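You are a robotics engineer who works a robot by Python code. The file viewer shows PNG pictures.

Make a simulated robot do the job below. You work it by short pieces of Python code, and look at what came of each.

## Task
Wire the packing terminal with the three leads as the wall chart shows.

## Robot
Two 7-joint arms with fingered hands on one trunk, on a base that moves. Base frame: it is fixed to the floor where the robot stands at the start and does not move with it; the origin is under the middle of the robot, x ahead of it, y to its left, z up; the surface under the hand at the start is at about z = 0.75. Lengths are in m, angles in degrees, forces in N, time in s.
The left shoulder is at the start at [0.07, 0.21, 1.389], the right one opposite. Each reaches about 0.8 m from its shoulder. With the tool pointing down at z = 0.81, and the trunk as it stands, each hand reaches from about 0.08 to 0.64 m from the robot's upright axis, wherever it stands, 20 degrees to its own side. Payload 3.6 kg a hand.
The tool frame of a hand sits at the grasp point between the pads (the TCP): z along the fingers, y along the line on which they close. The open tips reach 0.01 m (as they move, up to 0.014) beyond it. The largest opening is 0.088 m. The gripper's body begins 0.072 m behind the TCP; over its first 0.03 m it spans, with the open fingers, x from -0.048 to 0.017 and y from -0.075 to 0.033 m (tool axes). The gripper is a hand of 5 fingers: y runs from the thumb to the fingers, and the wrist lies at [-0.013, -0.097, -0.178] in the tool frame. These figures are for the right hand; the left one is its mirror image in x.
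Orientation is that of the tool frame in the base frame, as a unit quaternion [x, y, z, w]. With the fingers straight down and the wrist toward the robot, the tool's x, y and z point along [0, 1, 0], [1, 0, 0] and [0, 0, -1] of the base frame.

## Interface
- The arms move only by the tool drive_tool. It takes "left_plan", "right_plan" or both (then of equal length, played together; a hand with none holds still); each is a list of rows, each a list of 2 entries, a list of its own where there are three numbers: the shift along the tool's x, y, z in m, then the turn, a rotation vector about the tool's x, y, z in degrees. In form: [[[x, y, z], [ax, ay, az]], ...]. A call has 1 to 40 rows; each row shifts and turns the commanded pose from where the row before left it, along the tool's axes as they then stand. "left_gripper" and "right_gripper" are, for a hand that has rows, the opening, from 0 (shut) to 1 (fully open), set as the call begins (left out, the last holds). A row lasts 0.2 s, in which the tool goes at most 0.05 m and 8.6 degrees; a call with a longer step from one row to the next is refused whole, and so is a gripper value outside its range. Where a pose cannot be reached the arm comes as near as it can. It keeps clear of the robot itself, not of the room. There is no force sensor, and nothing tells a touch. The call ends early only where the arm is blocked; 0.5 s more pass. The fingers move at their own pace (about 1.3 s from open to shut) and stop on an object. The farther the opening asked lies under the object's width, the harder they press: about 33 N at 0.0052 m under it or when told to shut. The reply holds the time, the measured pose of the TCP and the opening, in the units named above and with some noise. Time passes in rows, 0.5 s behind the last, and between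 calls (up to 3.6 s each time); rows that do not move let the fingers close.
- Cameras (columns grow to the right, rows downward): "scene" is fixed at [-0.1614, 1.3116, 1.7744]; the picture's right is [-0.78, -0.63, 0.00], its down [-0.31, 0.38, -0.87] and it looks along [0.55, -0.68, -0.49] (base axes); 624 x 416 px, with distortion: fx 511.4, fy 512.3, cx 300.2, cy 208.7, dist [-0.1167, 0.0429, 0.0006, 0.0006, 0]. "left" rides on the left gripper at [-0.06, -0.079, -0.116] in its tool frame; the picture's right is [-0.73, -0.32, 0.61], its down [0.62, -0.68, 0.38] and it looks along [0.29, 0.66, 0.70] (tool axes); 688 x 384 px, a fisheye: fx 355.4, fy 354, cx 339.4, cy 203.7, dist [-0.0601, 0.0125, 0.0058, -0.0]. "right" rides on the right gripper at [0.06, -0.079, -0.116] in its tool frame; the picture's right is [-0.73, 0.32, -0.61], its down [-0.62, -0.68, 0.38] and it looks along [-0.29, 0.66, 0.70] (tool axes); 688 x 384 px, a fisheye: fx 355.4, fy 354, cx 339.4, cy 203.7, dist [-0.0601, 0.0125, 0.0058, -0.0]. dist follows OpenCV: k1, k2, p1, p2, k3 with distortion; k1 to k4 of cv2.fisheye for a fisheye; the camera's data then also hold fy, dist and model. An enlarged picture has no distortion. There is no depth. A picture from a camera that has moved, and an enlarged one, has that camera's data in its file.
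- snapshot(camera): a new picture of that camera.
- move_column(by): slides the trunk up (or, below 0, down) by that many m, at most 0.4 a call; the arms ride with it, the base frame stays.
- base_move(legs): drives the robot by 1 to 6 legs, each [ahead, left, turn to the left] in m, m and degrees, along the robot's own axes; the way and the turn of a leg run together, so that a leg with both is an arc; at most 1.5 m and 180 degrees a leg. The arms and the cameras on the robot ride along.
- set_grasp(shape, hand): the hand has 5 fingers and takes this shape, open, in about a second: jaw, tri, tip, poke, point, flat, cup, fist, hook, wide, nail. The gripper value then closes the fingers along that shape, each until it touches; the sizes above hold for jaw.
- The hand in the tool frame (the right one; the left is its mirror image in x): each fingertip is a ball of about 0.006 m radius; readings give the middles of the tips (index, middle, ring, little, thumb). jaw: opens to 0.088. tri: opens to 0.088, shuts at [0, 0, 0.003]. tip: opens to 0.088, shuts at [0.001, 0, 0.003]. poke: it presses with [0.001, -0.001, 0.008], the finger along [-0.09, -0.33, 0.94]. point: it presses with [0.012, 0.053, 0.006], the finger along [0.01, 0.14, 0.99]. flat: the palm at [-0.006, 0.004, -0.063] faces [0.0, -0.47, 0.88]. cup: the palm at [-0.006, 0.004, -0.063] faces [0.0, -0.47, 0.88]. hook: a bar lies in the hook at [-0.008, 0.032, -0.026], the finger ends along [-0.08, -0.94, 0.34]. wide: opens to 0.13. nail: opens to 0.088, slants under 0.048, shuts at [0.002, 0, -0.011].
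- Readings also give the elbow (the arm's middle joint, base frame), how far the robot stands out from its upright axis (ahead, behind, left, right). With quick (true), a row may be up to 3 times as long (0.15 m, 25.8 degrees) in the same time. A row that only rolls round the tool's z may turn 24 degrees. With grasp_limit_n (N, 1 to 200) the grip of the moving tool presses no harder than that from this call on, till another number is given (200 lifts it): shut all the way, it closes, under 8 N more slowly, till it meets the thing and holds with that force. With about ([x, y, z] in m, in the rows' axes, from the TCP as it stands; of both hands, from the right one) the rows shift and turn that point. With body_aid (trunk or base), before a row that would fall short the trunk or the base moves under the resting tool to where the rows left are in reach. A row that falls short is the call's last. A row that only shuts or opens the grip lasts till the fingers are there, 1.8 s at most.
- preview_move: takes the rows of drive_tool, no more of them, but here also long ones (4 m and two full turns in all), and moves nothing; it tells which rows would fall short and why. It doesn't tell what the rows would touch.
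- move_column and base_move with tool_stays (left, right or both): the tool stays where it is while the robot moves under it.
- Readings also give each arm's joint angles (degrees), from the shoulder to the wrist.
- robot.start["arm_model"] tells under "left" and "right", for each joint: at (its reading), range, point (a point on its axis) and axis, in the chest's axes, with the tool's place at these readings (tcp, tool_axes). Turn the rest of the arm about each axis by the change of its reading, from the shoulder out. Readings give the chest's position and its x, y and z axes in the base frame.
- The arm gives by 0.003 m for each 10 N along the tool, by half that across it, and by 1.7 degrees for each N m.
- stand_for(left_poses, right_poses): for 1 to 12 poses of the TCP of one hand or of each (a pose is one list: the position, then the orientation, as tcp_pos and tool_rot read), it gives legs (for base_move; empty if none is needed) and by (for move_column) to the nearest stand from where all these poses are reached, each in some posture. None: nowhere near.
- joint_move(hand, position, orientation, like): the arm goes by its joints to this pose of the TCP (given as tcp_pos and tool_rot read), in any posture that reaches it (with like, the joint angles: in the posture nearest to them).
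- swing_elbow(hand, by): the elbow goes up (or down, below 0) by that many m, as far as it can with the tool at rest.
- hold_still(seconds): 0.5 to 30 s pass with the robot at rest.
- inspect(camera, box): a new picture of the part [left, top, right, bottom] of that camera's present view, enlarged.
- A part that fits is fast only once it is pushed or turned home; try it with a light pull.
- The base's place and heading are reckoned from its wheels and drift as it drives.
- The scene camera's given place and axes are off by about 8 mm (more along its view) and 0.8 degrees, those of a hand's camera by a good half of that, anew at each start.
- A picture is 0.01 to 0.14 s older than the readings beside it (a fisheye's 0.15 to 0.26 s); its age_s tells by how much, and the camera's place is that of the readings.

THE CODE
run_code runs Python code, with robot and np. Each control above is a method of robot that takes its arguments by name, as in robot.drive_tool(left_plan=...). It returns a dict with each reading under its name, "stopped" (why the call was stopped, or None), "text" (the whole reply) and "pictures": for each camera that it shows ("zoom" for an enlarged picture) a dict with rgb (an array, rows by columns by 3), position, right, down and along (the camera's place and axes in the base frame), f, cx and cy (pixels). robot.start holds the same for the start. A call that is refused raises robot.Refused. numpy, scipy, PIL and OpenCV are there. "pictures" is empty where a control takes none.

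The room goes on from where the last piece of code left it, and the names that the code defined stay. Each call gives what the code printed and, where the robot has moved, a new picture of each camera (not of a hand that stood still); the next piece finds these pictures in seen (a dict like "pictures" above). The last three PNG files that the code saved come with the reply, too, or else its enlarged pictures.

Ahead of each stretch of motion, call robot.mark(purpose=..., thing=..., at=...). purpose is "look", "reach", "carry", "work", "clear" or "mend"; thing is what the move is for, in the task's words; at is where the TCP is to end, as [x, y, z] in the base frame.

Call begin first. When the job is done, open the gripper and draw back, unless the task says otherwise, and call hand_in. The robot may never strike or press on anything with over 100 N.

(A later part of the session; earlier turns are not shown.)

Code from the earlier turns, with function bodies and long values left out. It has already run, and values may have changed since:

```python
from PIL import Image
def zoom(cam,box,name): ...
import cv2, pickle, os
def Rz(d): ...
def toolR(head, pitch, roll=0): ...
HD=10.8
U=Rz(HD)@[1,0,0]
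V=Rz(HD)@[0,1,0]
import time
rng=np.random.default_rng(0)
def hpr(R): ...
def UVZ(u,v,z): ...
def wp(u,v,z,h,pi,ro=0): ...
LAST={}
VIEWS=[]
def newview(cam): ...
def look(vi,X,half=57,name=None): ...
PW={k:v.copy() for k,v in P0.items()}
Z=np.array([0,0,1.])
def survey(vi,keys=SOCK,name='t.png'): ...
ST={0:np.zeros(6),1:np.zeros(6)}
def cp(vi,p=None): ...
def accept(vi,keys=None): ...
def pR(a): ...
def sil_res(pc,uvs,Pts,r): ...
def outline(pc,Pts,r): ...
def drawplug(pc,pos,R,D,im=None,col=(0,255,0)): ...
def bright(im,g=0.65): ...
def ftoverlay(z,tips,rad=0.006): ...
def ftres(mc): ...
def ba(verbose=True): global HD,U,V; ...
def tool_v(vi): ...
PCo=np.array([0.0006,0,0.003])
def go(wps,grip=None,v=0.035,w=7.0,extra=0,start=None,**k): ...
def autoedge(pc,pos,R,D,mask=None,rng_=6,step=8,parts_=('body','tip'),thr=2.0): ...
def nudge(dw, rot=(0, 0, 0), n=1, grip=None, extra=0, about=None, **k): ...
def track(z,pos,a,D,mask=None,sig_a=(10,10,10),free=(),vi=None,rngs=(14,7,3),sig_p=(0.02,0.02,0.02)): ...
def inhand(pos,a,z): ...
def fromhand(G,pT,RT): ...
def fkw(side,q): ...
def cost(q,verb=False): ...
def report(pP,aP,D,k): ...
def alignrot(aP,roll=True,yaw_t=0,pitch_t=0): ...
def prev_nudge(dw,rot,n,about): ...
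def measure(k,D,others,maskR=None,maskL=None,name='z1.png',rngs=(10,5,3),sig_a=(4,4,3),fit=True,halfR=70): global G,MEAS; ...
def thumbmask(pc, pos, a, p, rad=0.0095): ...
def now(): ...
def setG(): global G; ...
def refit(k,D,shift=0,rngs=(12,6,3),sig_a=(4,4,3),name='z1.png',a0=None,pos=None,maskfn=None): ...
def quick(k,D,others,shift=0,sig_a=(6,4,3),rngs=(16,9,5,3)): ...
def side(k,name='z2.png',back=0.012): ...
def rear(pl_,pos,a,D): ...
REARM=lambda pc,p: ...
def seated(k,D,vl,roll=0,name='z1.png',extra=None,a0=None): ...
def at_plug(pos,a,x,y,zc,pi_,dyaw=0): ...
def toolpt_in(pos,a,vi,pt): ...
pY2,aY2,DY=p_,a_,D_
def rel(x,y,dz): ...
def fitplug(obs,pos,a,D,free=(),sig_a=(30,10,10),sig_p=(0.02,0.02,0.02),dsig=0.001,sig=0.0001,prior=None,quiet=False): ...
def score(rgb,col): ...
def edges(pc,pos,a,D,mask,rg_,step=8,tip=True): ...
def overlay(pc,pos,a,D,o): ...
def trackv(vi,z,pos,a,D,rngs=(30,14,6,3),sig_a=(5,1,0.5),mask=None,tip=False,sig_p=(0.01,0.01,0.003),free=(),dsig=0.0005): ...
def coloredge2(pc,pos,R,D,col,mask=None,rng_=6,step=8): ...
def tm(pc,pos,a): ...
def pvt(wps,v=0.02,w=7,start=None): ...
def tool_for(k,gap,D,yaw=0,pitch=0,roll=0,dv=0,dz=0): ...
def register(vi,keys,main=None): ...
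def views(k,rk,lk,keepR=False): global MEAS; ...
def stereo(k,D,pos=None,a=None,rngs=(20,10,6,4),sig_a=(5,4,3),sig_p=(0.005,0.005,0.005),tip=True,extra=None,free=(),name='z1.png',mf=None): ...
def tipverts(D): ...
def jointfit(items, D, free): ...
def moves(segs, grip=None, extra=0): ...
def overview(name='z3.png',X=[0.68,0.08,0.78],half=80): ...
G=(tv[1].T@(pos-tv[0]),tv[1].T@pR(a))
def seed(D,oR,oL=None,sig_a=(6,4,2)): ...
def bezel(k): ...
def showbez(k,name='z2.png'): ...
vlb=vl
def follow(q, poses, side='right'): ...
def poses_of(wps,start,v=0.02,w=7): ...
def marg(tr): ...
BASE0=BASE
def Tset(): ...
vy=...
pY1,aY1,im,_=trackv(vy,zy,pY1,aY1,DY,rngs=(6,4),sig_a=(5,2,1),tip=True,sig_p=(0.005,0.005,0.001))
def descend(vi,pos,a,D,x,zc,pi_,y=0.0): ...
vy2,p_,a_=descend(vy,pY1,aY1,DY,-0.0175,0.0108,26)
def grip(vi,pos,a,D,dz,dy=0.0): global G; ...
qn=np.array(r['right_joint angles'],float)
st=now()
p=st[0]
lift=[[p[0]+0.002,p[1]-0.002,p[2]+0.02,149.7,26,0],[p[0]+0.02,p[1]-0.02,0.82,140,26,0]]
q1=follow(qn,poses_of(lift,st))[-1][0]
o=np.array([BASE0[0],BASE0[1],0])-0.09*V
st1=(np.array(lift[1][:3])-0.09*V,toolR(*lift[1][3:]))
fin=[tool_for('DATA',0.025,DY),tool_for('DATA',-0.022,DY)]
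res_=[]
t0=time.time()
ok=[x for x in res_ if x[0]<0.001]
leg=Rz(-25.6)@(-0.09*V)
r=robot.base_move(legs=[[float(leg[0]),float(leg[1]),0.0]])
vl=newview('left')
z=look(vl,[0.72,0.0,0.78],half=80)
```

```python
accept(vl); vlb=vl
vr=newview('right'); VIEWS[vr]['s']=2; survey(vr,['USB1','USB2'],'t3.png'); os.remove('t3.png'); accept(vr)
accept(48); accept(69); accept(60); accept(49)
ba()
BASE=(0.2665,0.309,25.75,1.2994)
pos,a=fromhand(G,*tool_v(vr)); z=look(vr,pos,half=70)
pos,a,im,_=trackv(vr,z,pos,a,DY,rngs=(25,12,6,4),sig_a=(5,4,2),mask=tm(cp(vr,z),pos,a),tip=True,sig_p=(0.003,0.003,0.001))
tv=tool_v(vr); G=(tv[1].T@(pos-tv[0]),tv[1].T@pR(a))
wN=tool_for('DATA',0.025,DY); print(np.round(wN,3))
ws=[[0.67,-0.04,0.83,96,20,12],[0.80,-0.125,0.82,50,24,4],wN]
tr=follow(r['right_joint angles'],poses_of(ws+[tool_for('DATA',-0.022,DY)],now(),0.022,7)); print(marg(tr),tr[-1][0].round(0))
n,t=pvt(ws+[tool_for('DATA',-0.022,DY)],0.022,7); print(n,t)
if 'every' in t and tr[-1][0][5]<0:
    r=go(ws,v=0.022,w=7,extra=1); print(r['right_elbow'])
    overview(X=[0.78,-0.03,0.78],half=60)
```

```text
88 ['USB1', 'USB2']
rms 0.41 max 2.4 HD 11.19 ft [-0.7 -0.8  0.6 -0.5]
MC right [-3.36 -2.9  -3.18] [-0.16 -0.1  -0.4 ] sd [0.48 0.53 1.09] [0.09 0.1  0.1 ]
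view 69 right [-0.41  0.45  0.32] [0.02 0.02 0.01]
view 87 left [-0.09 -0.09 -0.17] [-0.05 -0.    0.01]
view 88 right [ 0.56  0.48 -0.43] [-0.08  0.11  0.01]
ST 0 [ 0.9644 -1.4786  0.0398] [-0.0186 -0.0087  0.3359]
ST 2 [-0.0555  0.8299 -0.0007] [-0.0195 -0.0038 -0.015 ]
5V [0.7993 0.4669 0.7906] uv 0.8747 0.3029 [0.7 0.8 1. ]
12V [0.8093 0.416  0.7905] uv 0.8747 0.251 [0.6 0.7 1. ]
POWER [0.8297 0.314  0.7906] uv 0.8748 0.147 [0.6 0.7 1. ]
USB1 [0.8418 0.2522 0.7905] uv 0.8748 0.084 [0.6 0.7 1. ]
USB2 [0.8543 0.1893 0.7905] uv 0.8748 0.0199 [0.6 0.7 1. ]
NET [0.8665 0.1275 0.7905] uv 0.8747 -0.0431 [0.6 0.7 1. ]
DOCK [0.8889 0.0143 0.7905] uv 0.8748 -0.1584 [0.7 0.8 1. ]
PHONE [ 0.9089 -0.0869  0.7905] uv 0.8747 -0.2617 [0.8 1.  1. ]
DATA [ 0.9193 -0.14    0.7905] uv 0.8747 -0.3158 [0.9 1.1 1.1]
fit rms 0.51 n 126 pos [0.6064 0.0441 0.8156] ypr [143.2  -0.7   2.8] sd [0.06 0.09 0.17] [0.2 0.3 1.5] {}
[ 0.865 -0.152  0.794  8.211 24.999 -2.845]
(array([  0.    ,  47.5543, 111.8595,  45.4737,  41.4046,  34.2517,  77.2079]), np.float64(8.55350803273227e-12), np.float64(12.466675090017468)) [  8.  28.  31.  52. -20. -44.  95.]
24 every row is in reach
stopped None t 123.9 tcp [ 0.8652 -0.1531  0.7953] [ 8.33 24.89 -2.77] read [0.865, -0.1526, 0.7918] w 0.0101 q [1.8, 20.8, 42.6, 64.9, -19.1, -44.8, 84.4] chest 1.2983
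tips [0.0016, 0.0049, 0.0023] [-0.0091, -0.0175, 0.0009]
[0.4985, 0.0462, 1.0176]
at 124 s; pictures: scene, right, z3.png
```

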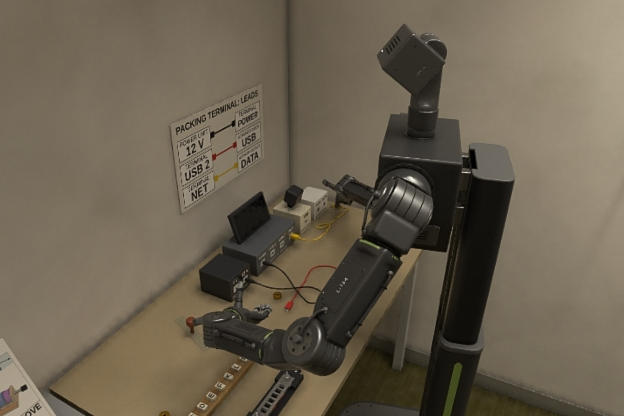

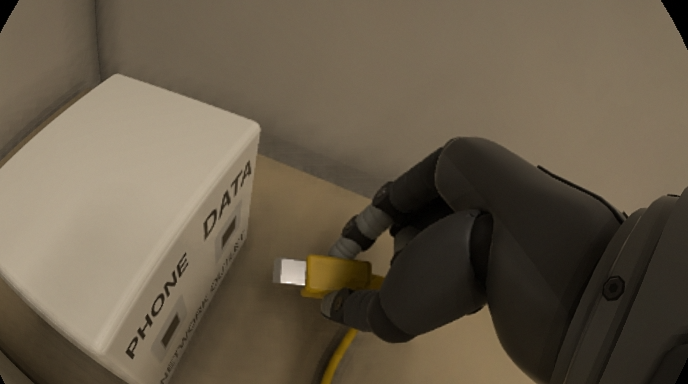

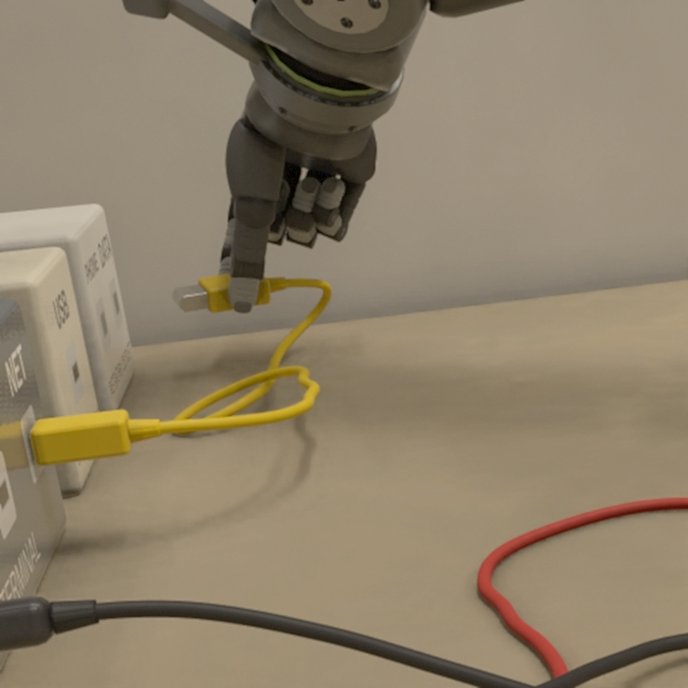

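```python
views('DATA',['PHONE','DATA'],['5V','USB1','USB2','DOCK','PHONE','DATA'])
Image.fromarray(np.hstack([bright(MEAS['pr']['rgb']),bright(MEAS['pl']['rgb'])])).save('z1.png')
zs=zoom('scene',[290,180,370,250],'z2.png'); Image.fromarray(bright(zs['rgb'])).save('z2.png')
```

```text
90 ['PHONE', 'DATA']
reg right ['PHONE', 'DATA'] [-1.22 -1.74  0.96] [ 0.15 -0.12 -0.04] rms 0.59
91 ['5V', 'USB1', 'USB2', 'DOCK', 'PHONE', 'DATA']
reg left ['5V', 'USB1', 'USB2', 'DOCK', 'PHONE', 'DATA'] [ 0.67 -0.18 -0.16] [ 0.16  0.03 -0.  ] rms 0.48
at 125 s; pictures: z1.png, z2.png
```

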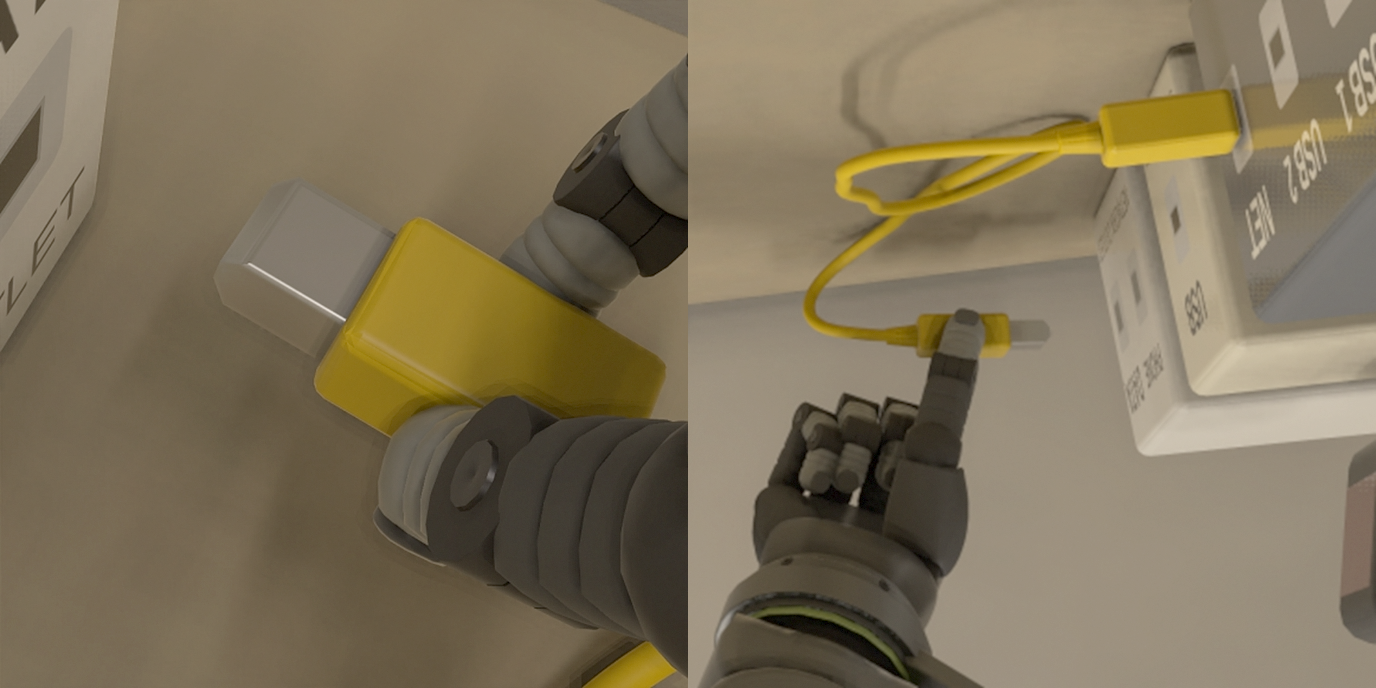

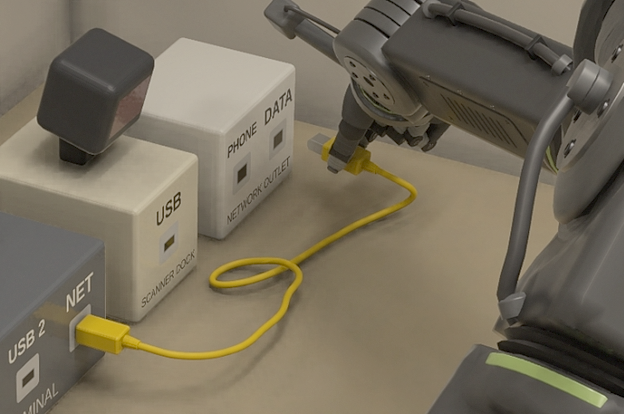

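```python
import inspect as _I
print(MEAS.keys(), MEAS['pos'], MEAS['a'])
Image.fromarray(np.hstack([bright(MEAS['pr']['rgb']),bright(MEAS['pl']['rgb'])])).save('z1.png')
print(MEAS['pr']['rgb'].shape, MEAS['pl']['rgb'].shape)
```

```text
dict_keys(['vr', 'vl', 'pr', 'pl', 'pos', 'a']) [ 0.8832 -0.1479  0.7906] [11.4936  0.1927 -0.1171]
(688, 688, 3) (688, 688, 3)
at 125 s; pictures: z1.png
```

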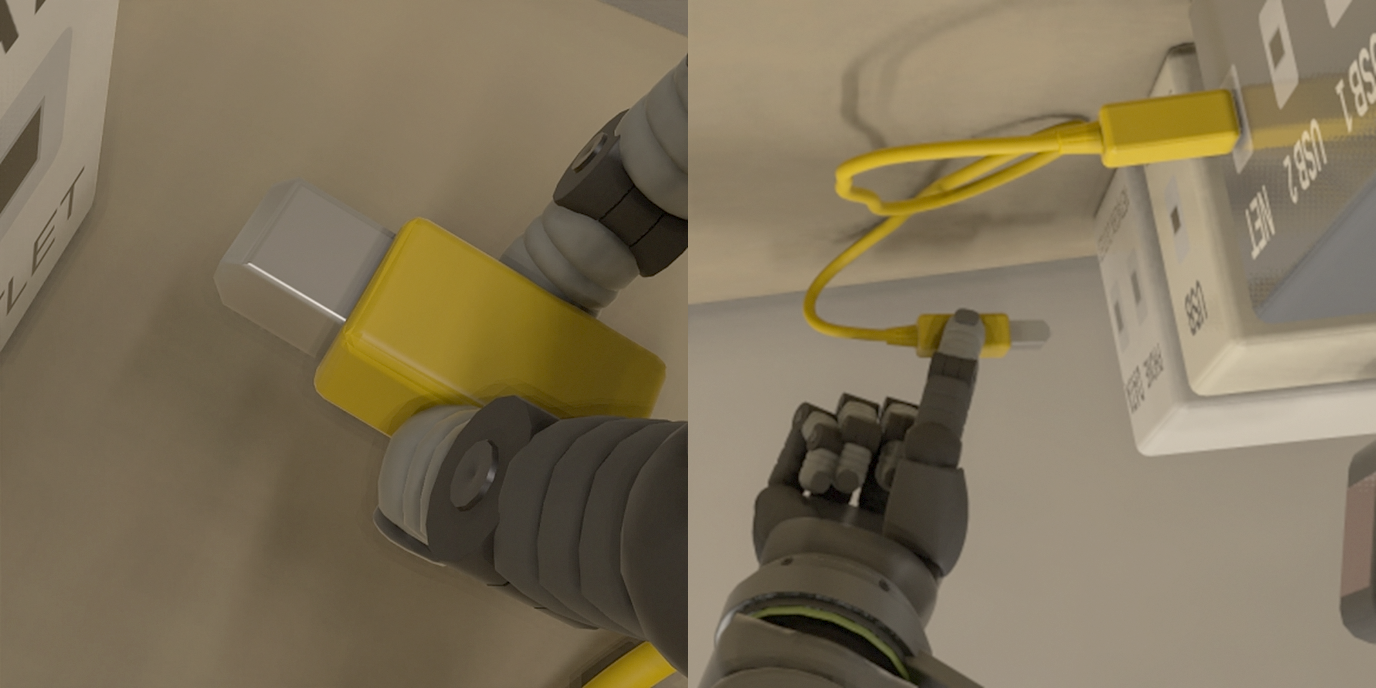

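```python
print(LAST['r']['right_fingertips'], LAST['r']['t'])
s=robot.snapshot(camera='right'); print(s.keys()); print(s['text'][:1500])
```

```text
[[0.0016, 0.0049, 0.0023], [-0.0082, -0.0007, -0.0498], [-0.0204, -0.0033, -0.0561], [-0.0314, -0.0039, -0.061], [-0.0091, -0.0175, 0.0009]] 123.9
dict_keys(['stopped', 'text', 'taken', 'pictures'])
taken
at 125 s; pictures: none, as the robot has not moved
```

```python
LAST['r']=dict(LAST['r']); ft=[list(a) for a in LAST['r']['right_fingertips']]; ft[4]=[0.0,-0.014,0.002]; LAST['r']['right_fingertips']=ft
pr=MEAS['pr']
poly=np.array([[365,440],[420,390],[520,380],[688,400],[688,688],[365,688]],np.float32)
mf=lambda pc,p: (pc is not MEAS['pr']) or cv2.pointPolygonTest(poly,(float(p[0]),float(p[1])),False)<0
pP,aP,tip,d=stereo('DATA',DY,rngs=(30,20,10,6,4),sig_a=(10,4,3),mf=mf)
showbez('DATA')
```

```text
fit rms 0.52 n 141 pos [ 0.8842 -0.1488  0.7923] ypr [ 5.7 -6.  -0.8] sd [0.03 0.06 0.09] [0.2 0.3 0.8] {}
gap body-face 36.12 mm
to go (mm): u 23.25 v 2.98 z -3.12  yaw err -5.5 pitch -6.0 roll -0.8
at 125 s; pictures: z1.png, z2.png
```

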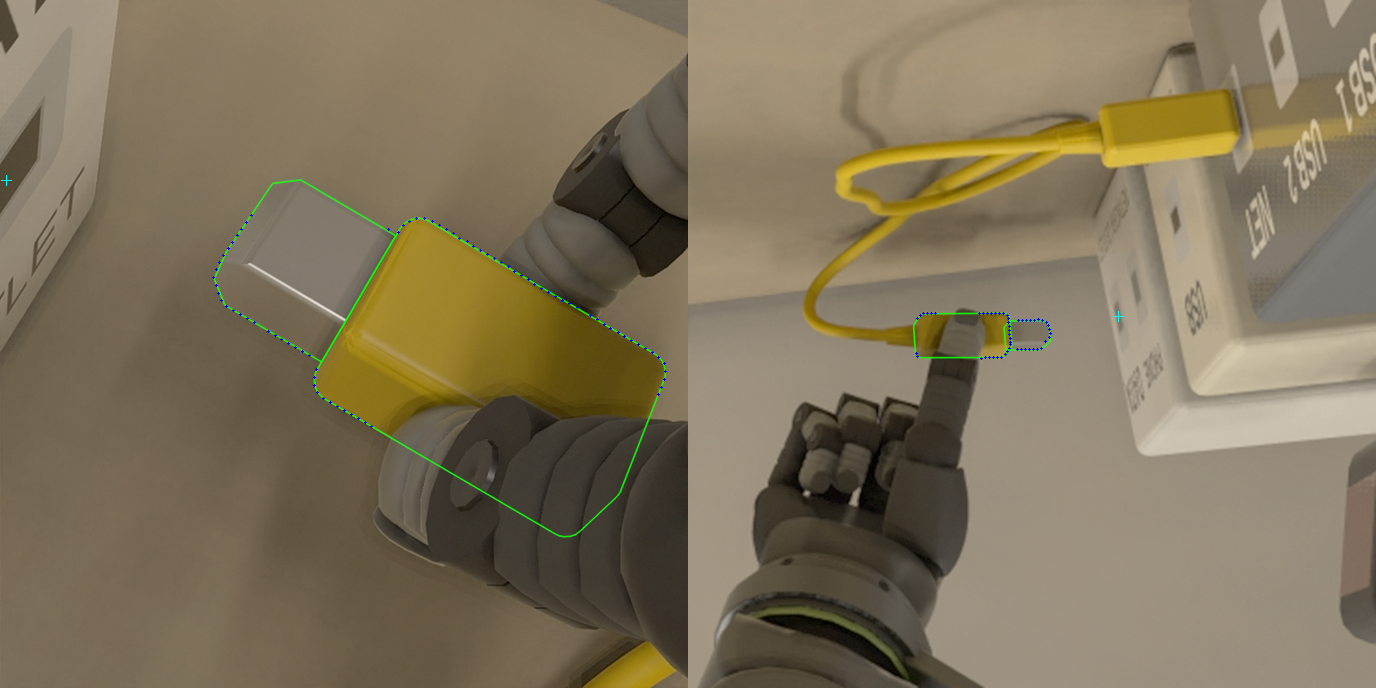

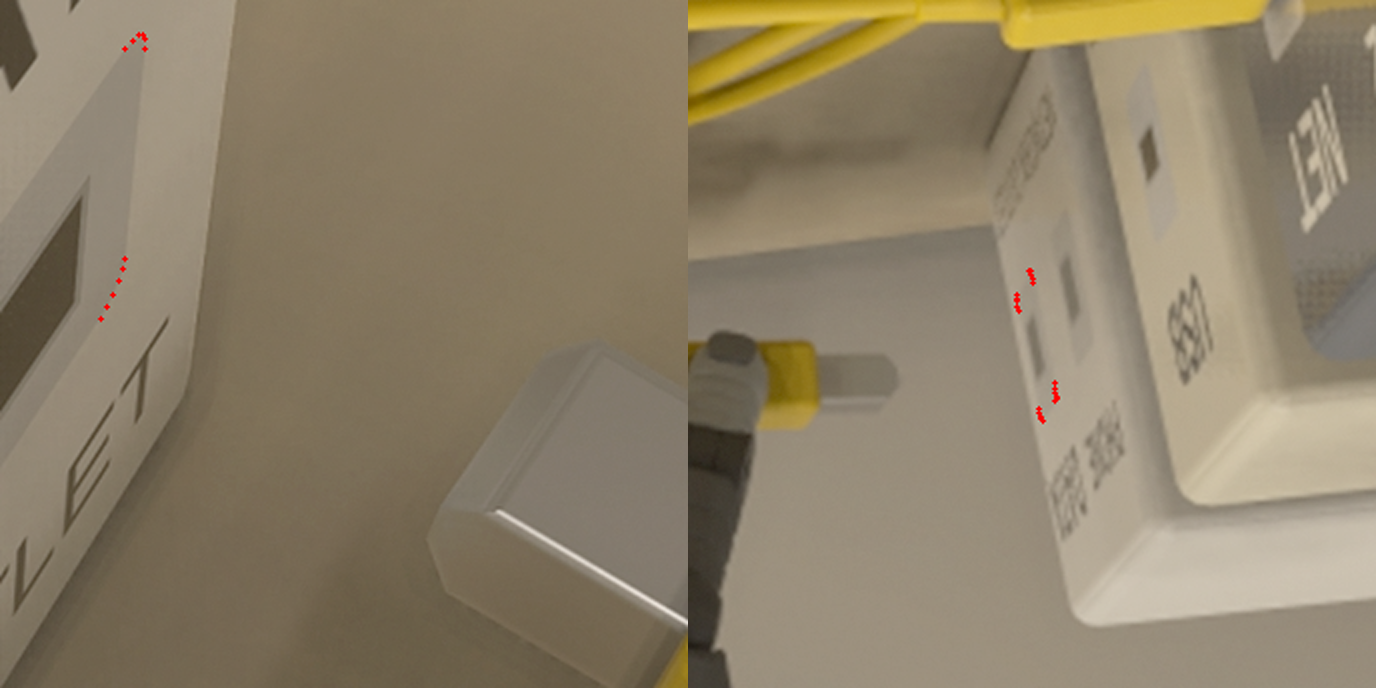

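```python
setG()
rot=alignrot(aP); dw=d-0.005*U
print(rot,dw)
print(prev_nudge(dw,rot,3,tip))
```

```text
[-0.0703  6.0503  5.5137] [ 0.0173  0.0065 -0.0031]
every row is in reach
at 125 s; pictures: scene
```

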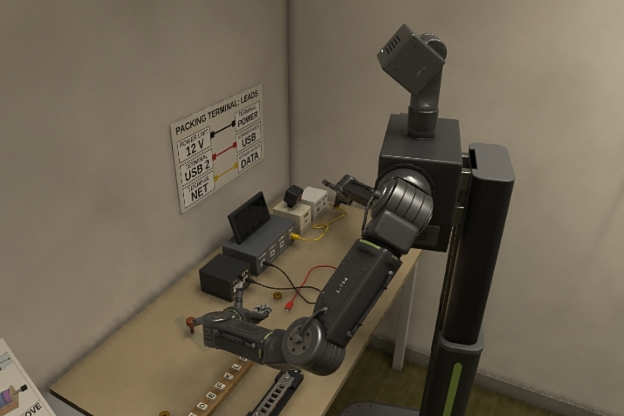

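```python
w_=tool_for('DATA',-0.013,DY); print(w_)
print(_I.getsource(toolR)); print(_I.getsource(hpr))
R=toolR(*w_[3:]); p=np.array(w_[:3])
for n,q in dict(cam=[0.06,-0.079,-0.116],body1=[0.017,-0.075,-0.072],body2=[0.017,0.033,-0.072],idx=[0.02,0.035,-0.04],wrist=[-0.013,-0.097,-0.178]).items():
    X=p+R@np.array(q); print(n,UVZ(X) if callable(UVZ) else X)
```

```text
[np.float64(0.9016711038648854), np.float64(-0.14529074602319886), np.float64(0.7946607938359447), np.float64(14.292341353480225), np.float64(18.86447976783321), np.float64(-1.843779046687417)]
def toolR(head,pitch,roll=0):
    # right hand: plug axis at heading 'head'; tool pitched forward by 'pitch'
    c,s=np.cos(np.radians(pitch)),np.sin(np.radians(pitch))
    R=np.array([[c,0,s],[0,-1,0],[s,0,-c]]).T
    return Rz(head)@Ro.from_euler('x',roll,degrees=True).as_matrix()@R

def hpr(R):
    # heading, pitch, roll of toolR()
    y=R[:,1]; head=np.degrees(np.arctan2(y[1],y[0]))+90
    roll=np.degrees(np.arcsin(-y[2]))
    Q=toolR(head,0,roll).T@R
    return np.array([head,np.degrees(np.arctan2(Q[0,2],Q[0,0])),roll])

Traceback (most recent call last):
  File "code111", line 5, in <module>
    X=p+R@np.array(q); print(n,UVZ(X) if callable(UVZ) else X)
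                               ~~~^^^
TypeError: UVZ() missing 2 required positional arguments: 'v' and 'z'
at 125 s; pictures: none, as the robot has not moved
```

```python
def uvz(X): X=np.array(X); return np.round([X@U,X@V,X[2]],4)
for n,q in dict(cam=[0.06,-0.079,-0.116],body1=[0.017,-0.075,-0.072],body2=[0.017,0.033,-0.072],idx=[0.02,0.035,-0.04],wrist=[-0.013,-0.097,-0.178]).items():
    X=p+R@np.array(q); print(n,uvz(X))
```

```text
cam [ 0.8711 -0.2335  0.9212]
body1 [ 0.845  -0.2407  0.8658]
body2 [ 0.8508 -0.3485  0.8693]
idx [ 0.8641 -0.3507  0.8401]
wrist [ 0.781  -0.2192  0.9557]
at 125 s; pictures: none, as the robot has not moved
```

```python
robot.mark(purpose='carry',thing='yellow lead plug to NETWORK OUTLET DATA',at=[float(a) for a in tool_for('DATA',0.005,DY)[:3]])
r=nudge(dw,rot,3,about=tip,extra=1)
views('DATA',['DATA','PHONE'],['USB2','DOCK','PHONE','DATA'])
pP,aP,tip,d=stereo('DATA',DY,rngs=(30,20,10,6,4),sig_a=(8,4,3))
showbez('DATA')
```

```text
stopped None t 126.2 tcp [ 0.8841 -0.149   0.7961] [13.89 19.32 -1.68] read [0.8827, -0.1474, 0.7945] w 0.0103 q [5.3, 25.2, 39.0, 59.5, -14.3, -47.1, 76.7]
tips [0.0014, 0.0096, 0.0036] [0.0022, -0.0145, 0.0028]
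92 ['PHONE']
reg right ['PHONE'] [-0.29 -0.51  0.09] [ 0.03 -0.01  0.02] rms 0.16
93 ['USB2', 'DOCK', 'PHONE']
reg left ['USB2', 'DOCK', 'PHONE'] [ 0.31 -0.46 -0.18] [ 0.12  0.07 -0.03] rms 0.50
fit rms 0.77 n 177 pos [ 0.9023 -0.1441  0.7921] ypr [10.2 -0.5  0.4] sd [0.02 0.06 0.09] [0.2 0.3 0.8] {}
gap body-face 17.51 mm
to go (mm): u 4.51 v 0.91 z -1.66  yaw err -1.0 pitch -0.5 roll 0.4
at 126 s; pictures: scene, right, z1.png, z2.png
```

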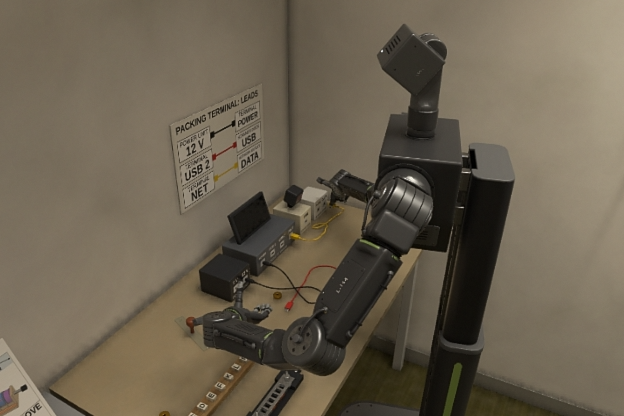

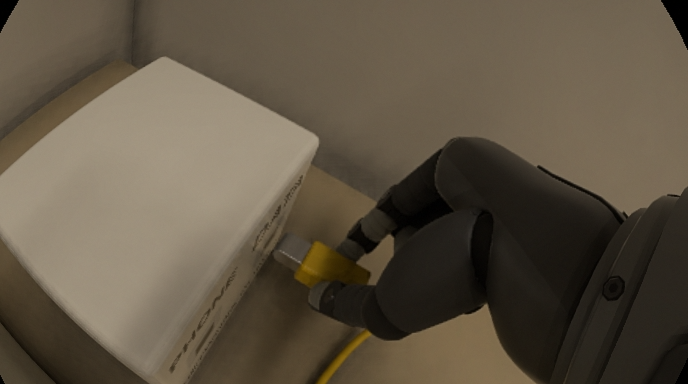

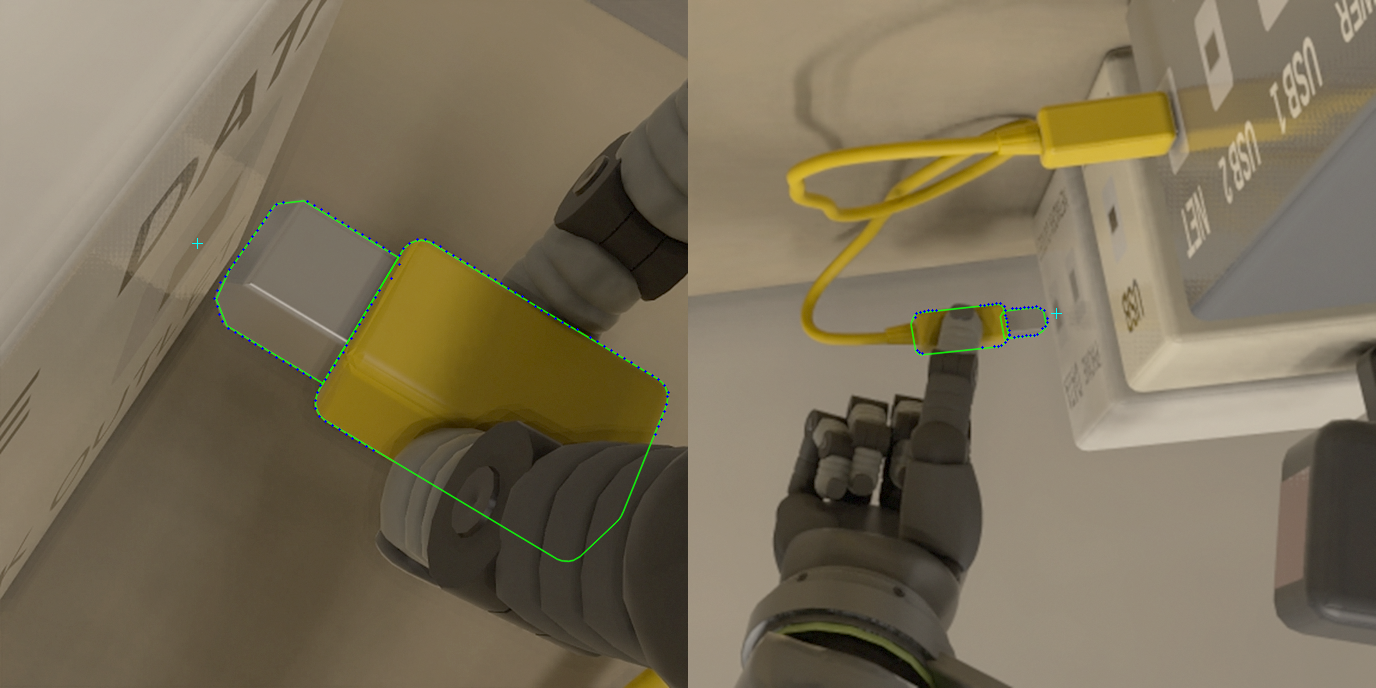

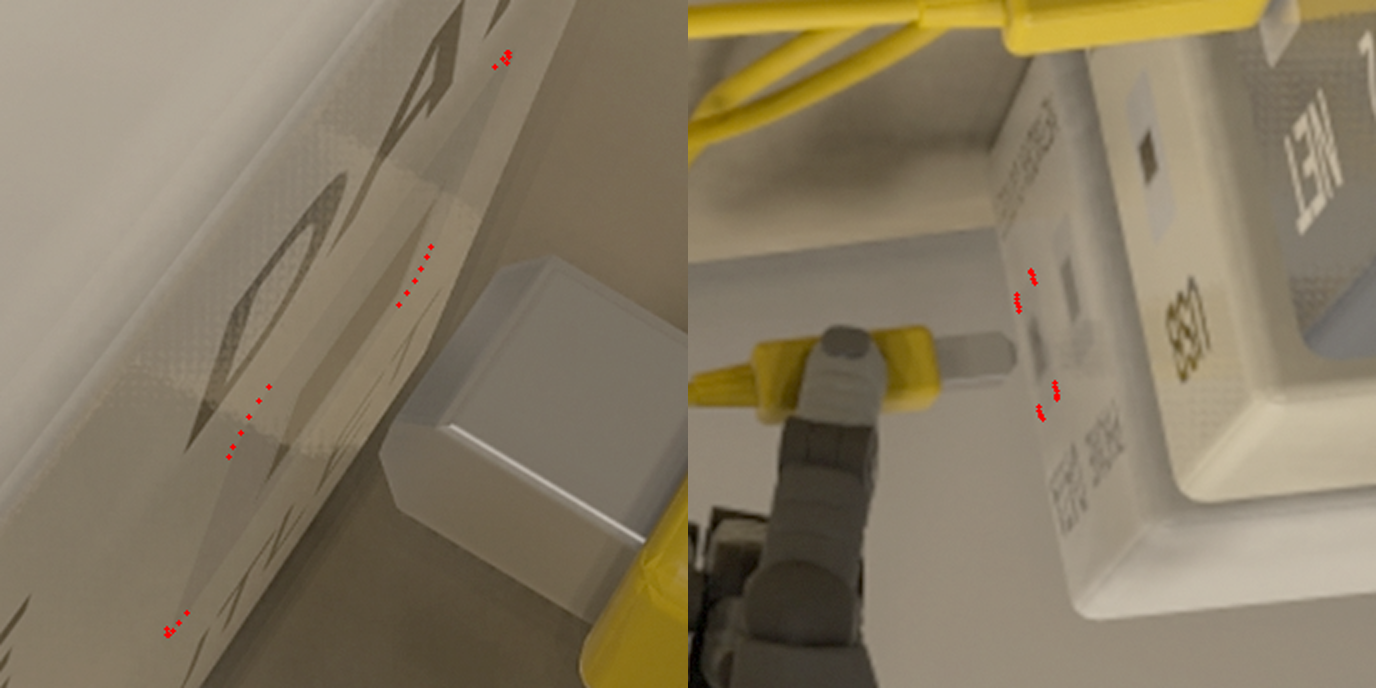

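```python
setG()
robot.mark(purpose='work',thing='push yellow plug into NETWORK OUTLET DATA',at=[float(a) for a in tool_for('DATA',-0.013,DY)[:3]])
r=moves([(0.0025*U+0.0007*V-0.0016*Z,1),(0.006*U,2),(0.006*U+0.002*V+0.0005*Z,2)],extra=0)
views('DATA',['DATA','PHONE'],['USB2','DOCK','PHONE','DATA'],keepR=True)
pP,aP,tip,d=stereo('DATA',DY,pos=PW['DATA']-0.007*U,rngs=(40,25,15,10,6,4),sig_a=(8,6,3),tip=False)
side('DATA')
```

```text
stopped None t 128.0 moved uvz [10.5  3.6 -1.9] [13.54 19.25 -1.73] w 0.0099 q [8.2, 25.8, 38.0, 56.1, -16.3, -46.3, 77.8]
tips [-0.0002, 0.0115, 0.0027] [0.0016, -0.011, 0.003]
95 ['USB2', 'DOCK', 'PHONE']
reg left ['USB2', 'DOCK', 'PHONE'] [ 0.29 -0.21 -0.13] [ 0.18  0.05 -0.03] rms 0.69
fit rms 0.99 n 100 pos [ 0.9109 -0.1396  0.7904] ypr [10.4  0.6  1.9] sd [0.03 0.12 0.16] [0.3 0.4 1.1] {}
gap body-face 8.24 mm
to go (mm): u -4.76 v -1.86 z 0.27  yaw err -0.7 pitch 0.6 roll 1.9
at 128 s; pictures: scene, right, z1.png, z2.png
```

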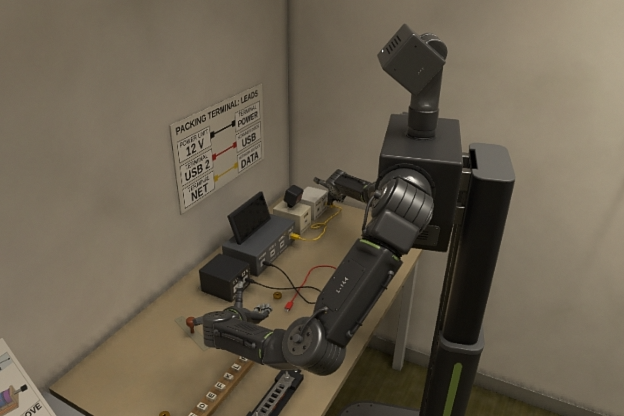

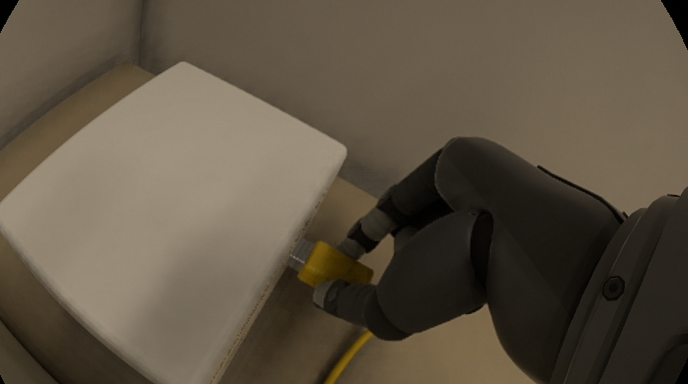

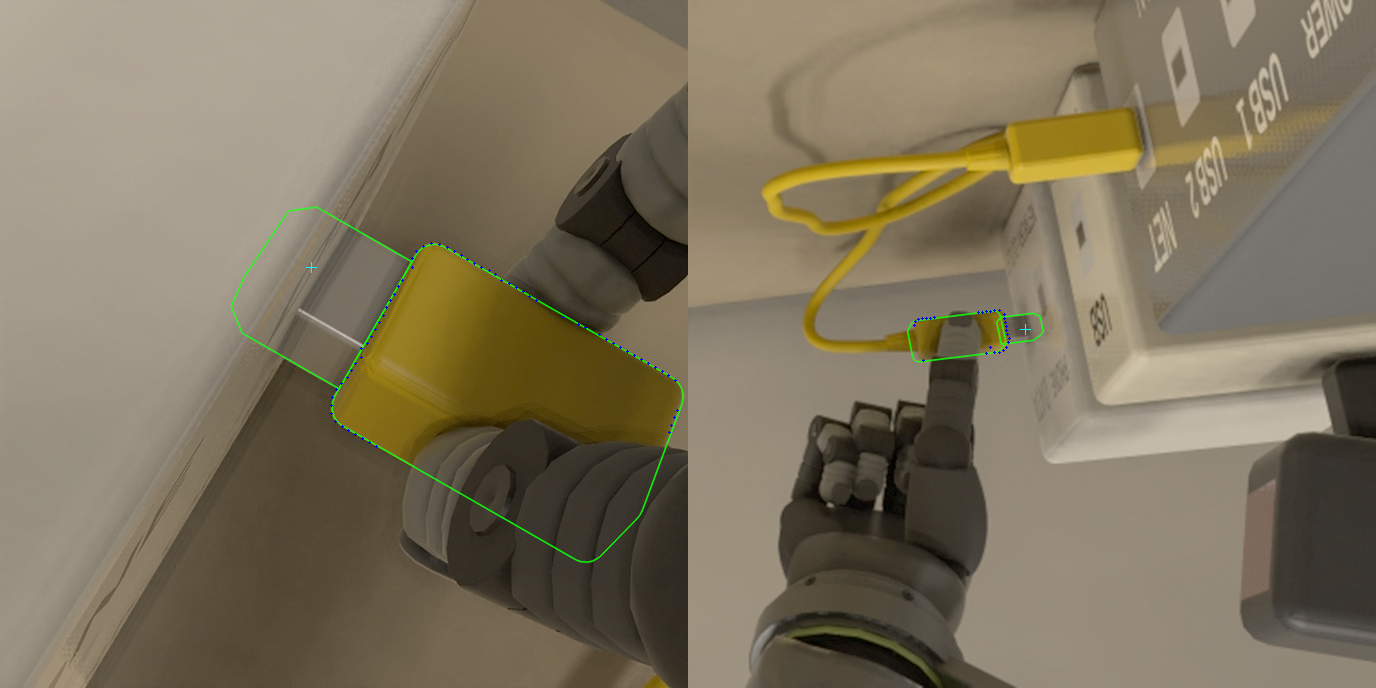

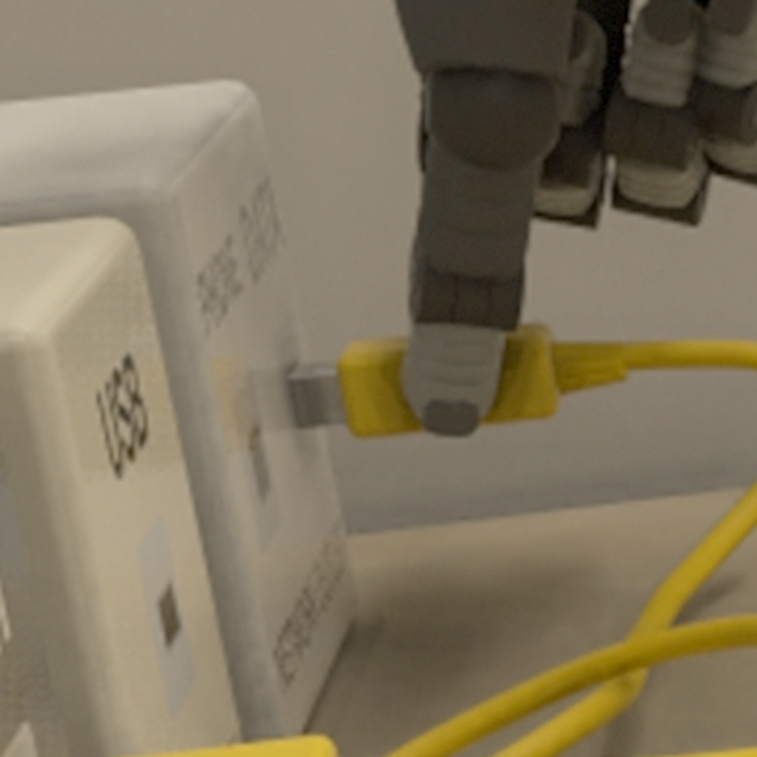

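```python
r=moves([(0.0125*U+0.0015*V+0.0005*Z,4)],extra=0)
views('DATA',['DATA','PHONE'],['USB2','DOCK','PHONE'],keepR=True)
pP,aP,tip,d=stereo('DATA',DY,pos=PW['DATA']-0.001*U,rngs=(40,25,15,10,6,4),sig_a=(8,6,3),tip=False)
side('DATA')
```

```text
stopped None t 129.4 moved uvz [ 8.6 -0.9  0.3] [13.45 19.01 -1.71] w 0.0139 q [10.9, 26.7, 37.1, 52.5, -17.8, -45.7, 78.5]
tips [0.0, 0.0139, 0.0036] [-0.0054, -0.0078, 0.0001]
97 ['USB2', 'DOCK', 'PHONE']
reg left ['USB2', 'DOCK', 'PHONE'] [ 0.53  0.18 -0.19] [0.02 0.1  0.02] rms 0.70
fit rms 0.70 n 67 pos [ 0.9145 -0.1419  0.7906] ypr [20.5  0.3  0.1] sd [0.06 0.12 0.17] [0.5 0.6 1.1] {}
gap body-face 5.06 mm
to go (mm): u -7.77 v -1.21 z 0.01  yaw err 9.3 pitch 0.3 roll 0.1
at 130 s; pictures: scene, right, z1.png, z2.png
```

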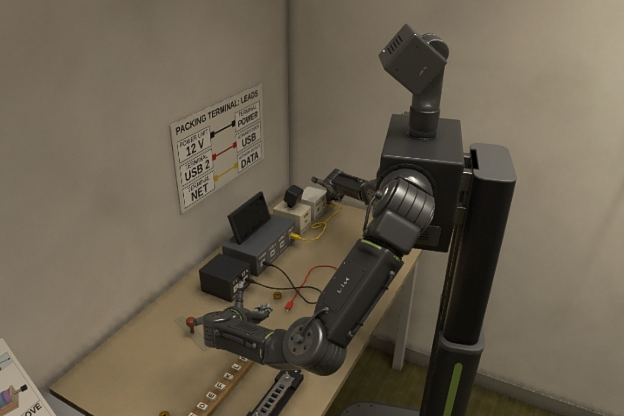

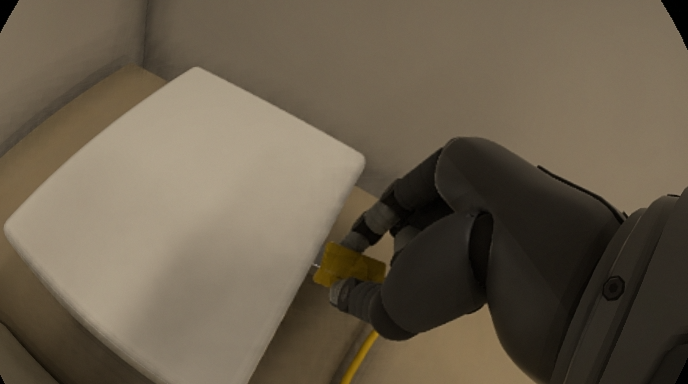

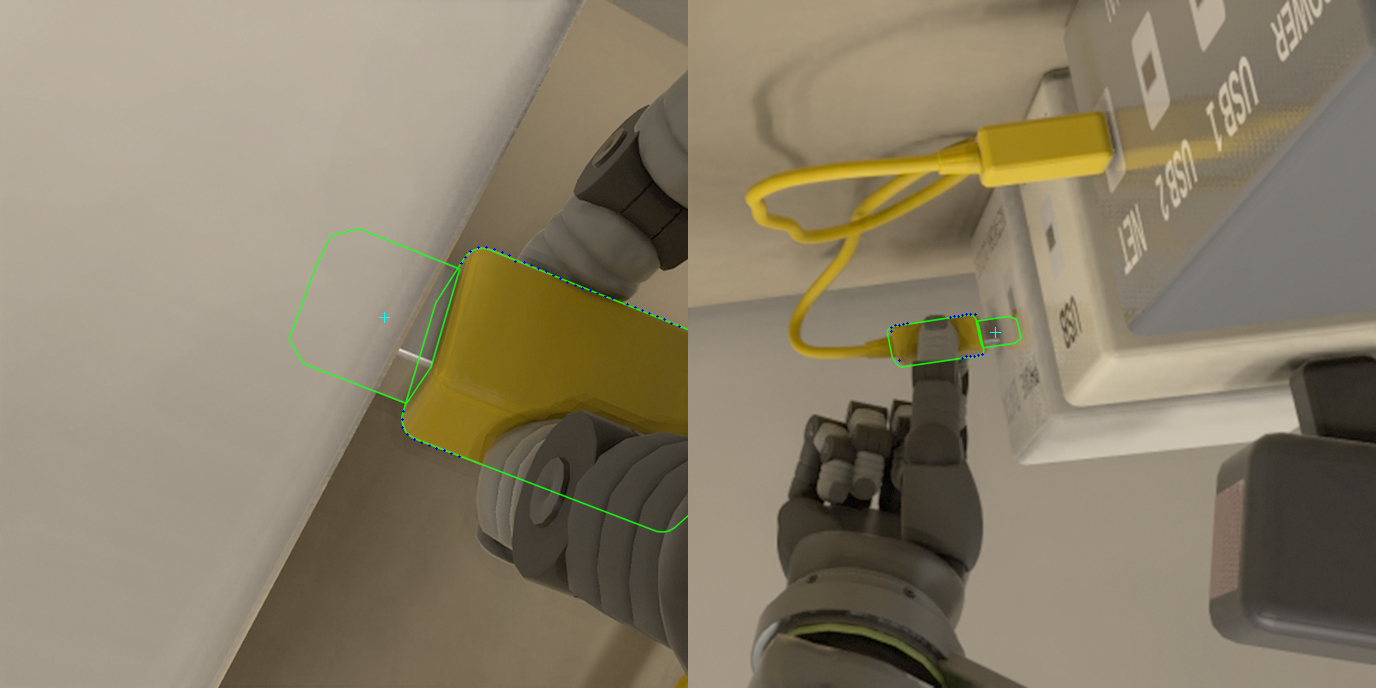

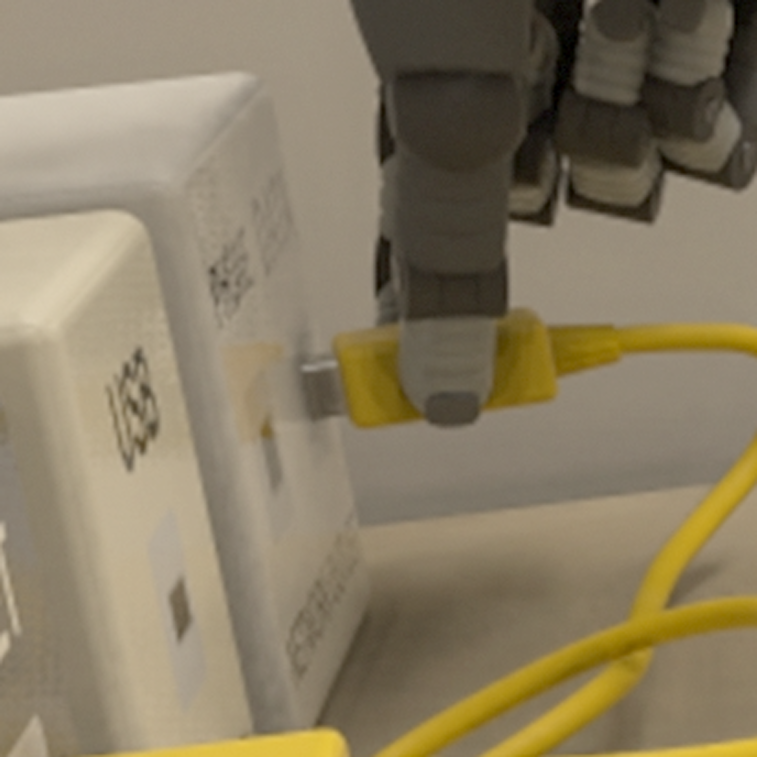

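```python
piv=PW['DATA']+0.003*U
t_=prev_nudge(0.001*V,[0,0,-9],3,piv); print(t_)
if 'every' in t_:
    r=nudge(0.001*V,[0,0,-9],3,about=piv)
    views('DATA',['DATA','PHONE'],['USB2','DOCK','PHONE'],keepR=True)
    pP,aP,tip,d=stereo('DATA',DY,pos=PW['DATA']-0.002*U,a=[HD,0,0],rngs=(40,25,15,10,6,4),sig_a=(8,6,3),tip=False)
    side('DATA')
```

```text
every row is in reach
stopped None t 130.8 tcp [ 0.9056 -0.1381  0.794 ] [ 5.02 18.99 -1.9 ] read [0.9049, -0.1369, 0.7935] w 0.0146 q [14.8, 25.1, 37.6, 50.4, -26.9, -50.2, 88.6]
tips [-0.0005, 0.015, 0.0033] [-0.002, -0.0075, -0.0002]
99 ['USB2']
reg left ['USB2'] [ 0.34 -0.01 -0.15] [ 0.    0.22 -0.  ] rms 0.67
fit rms 0.32 n 42 pos [ 0.9202 -0.1398  0.791 ] ypr [11.6 -0.5  0.8] sd [0.36 0.34 0.38] [0.8 0.9 1.4] {}
gap body-face -0.89 mm
to go (mm): u -13.89 v -0.13 z -0.54  yaw err 0.4 pitch -0.5 roll 0.8
at 131 s; pictures: scene, right, z1.png, z2.png
```

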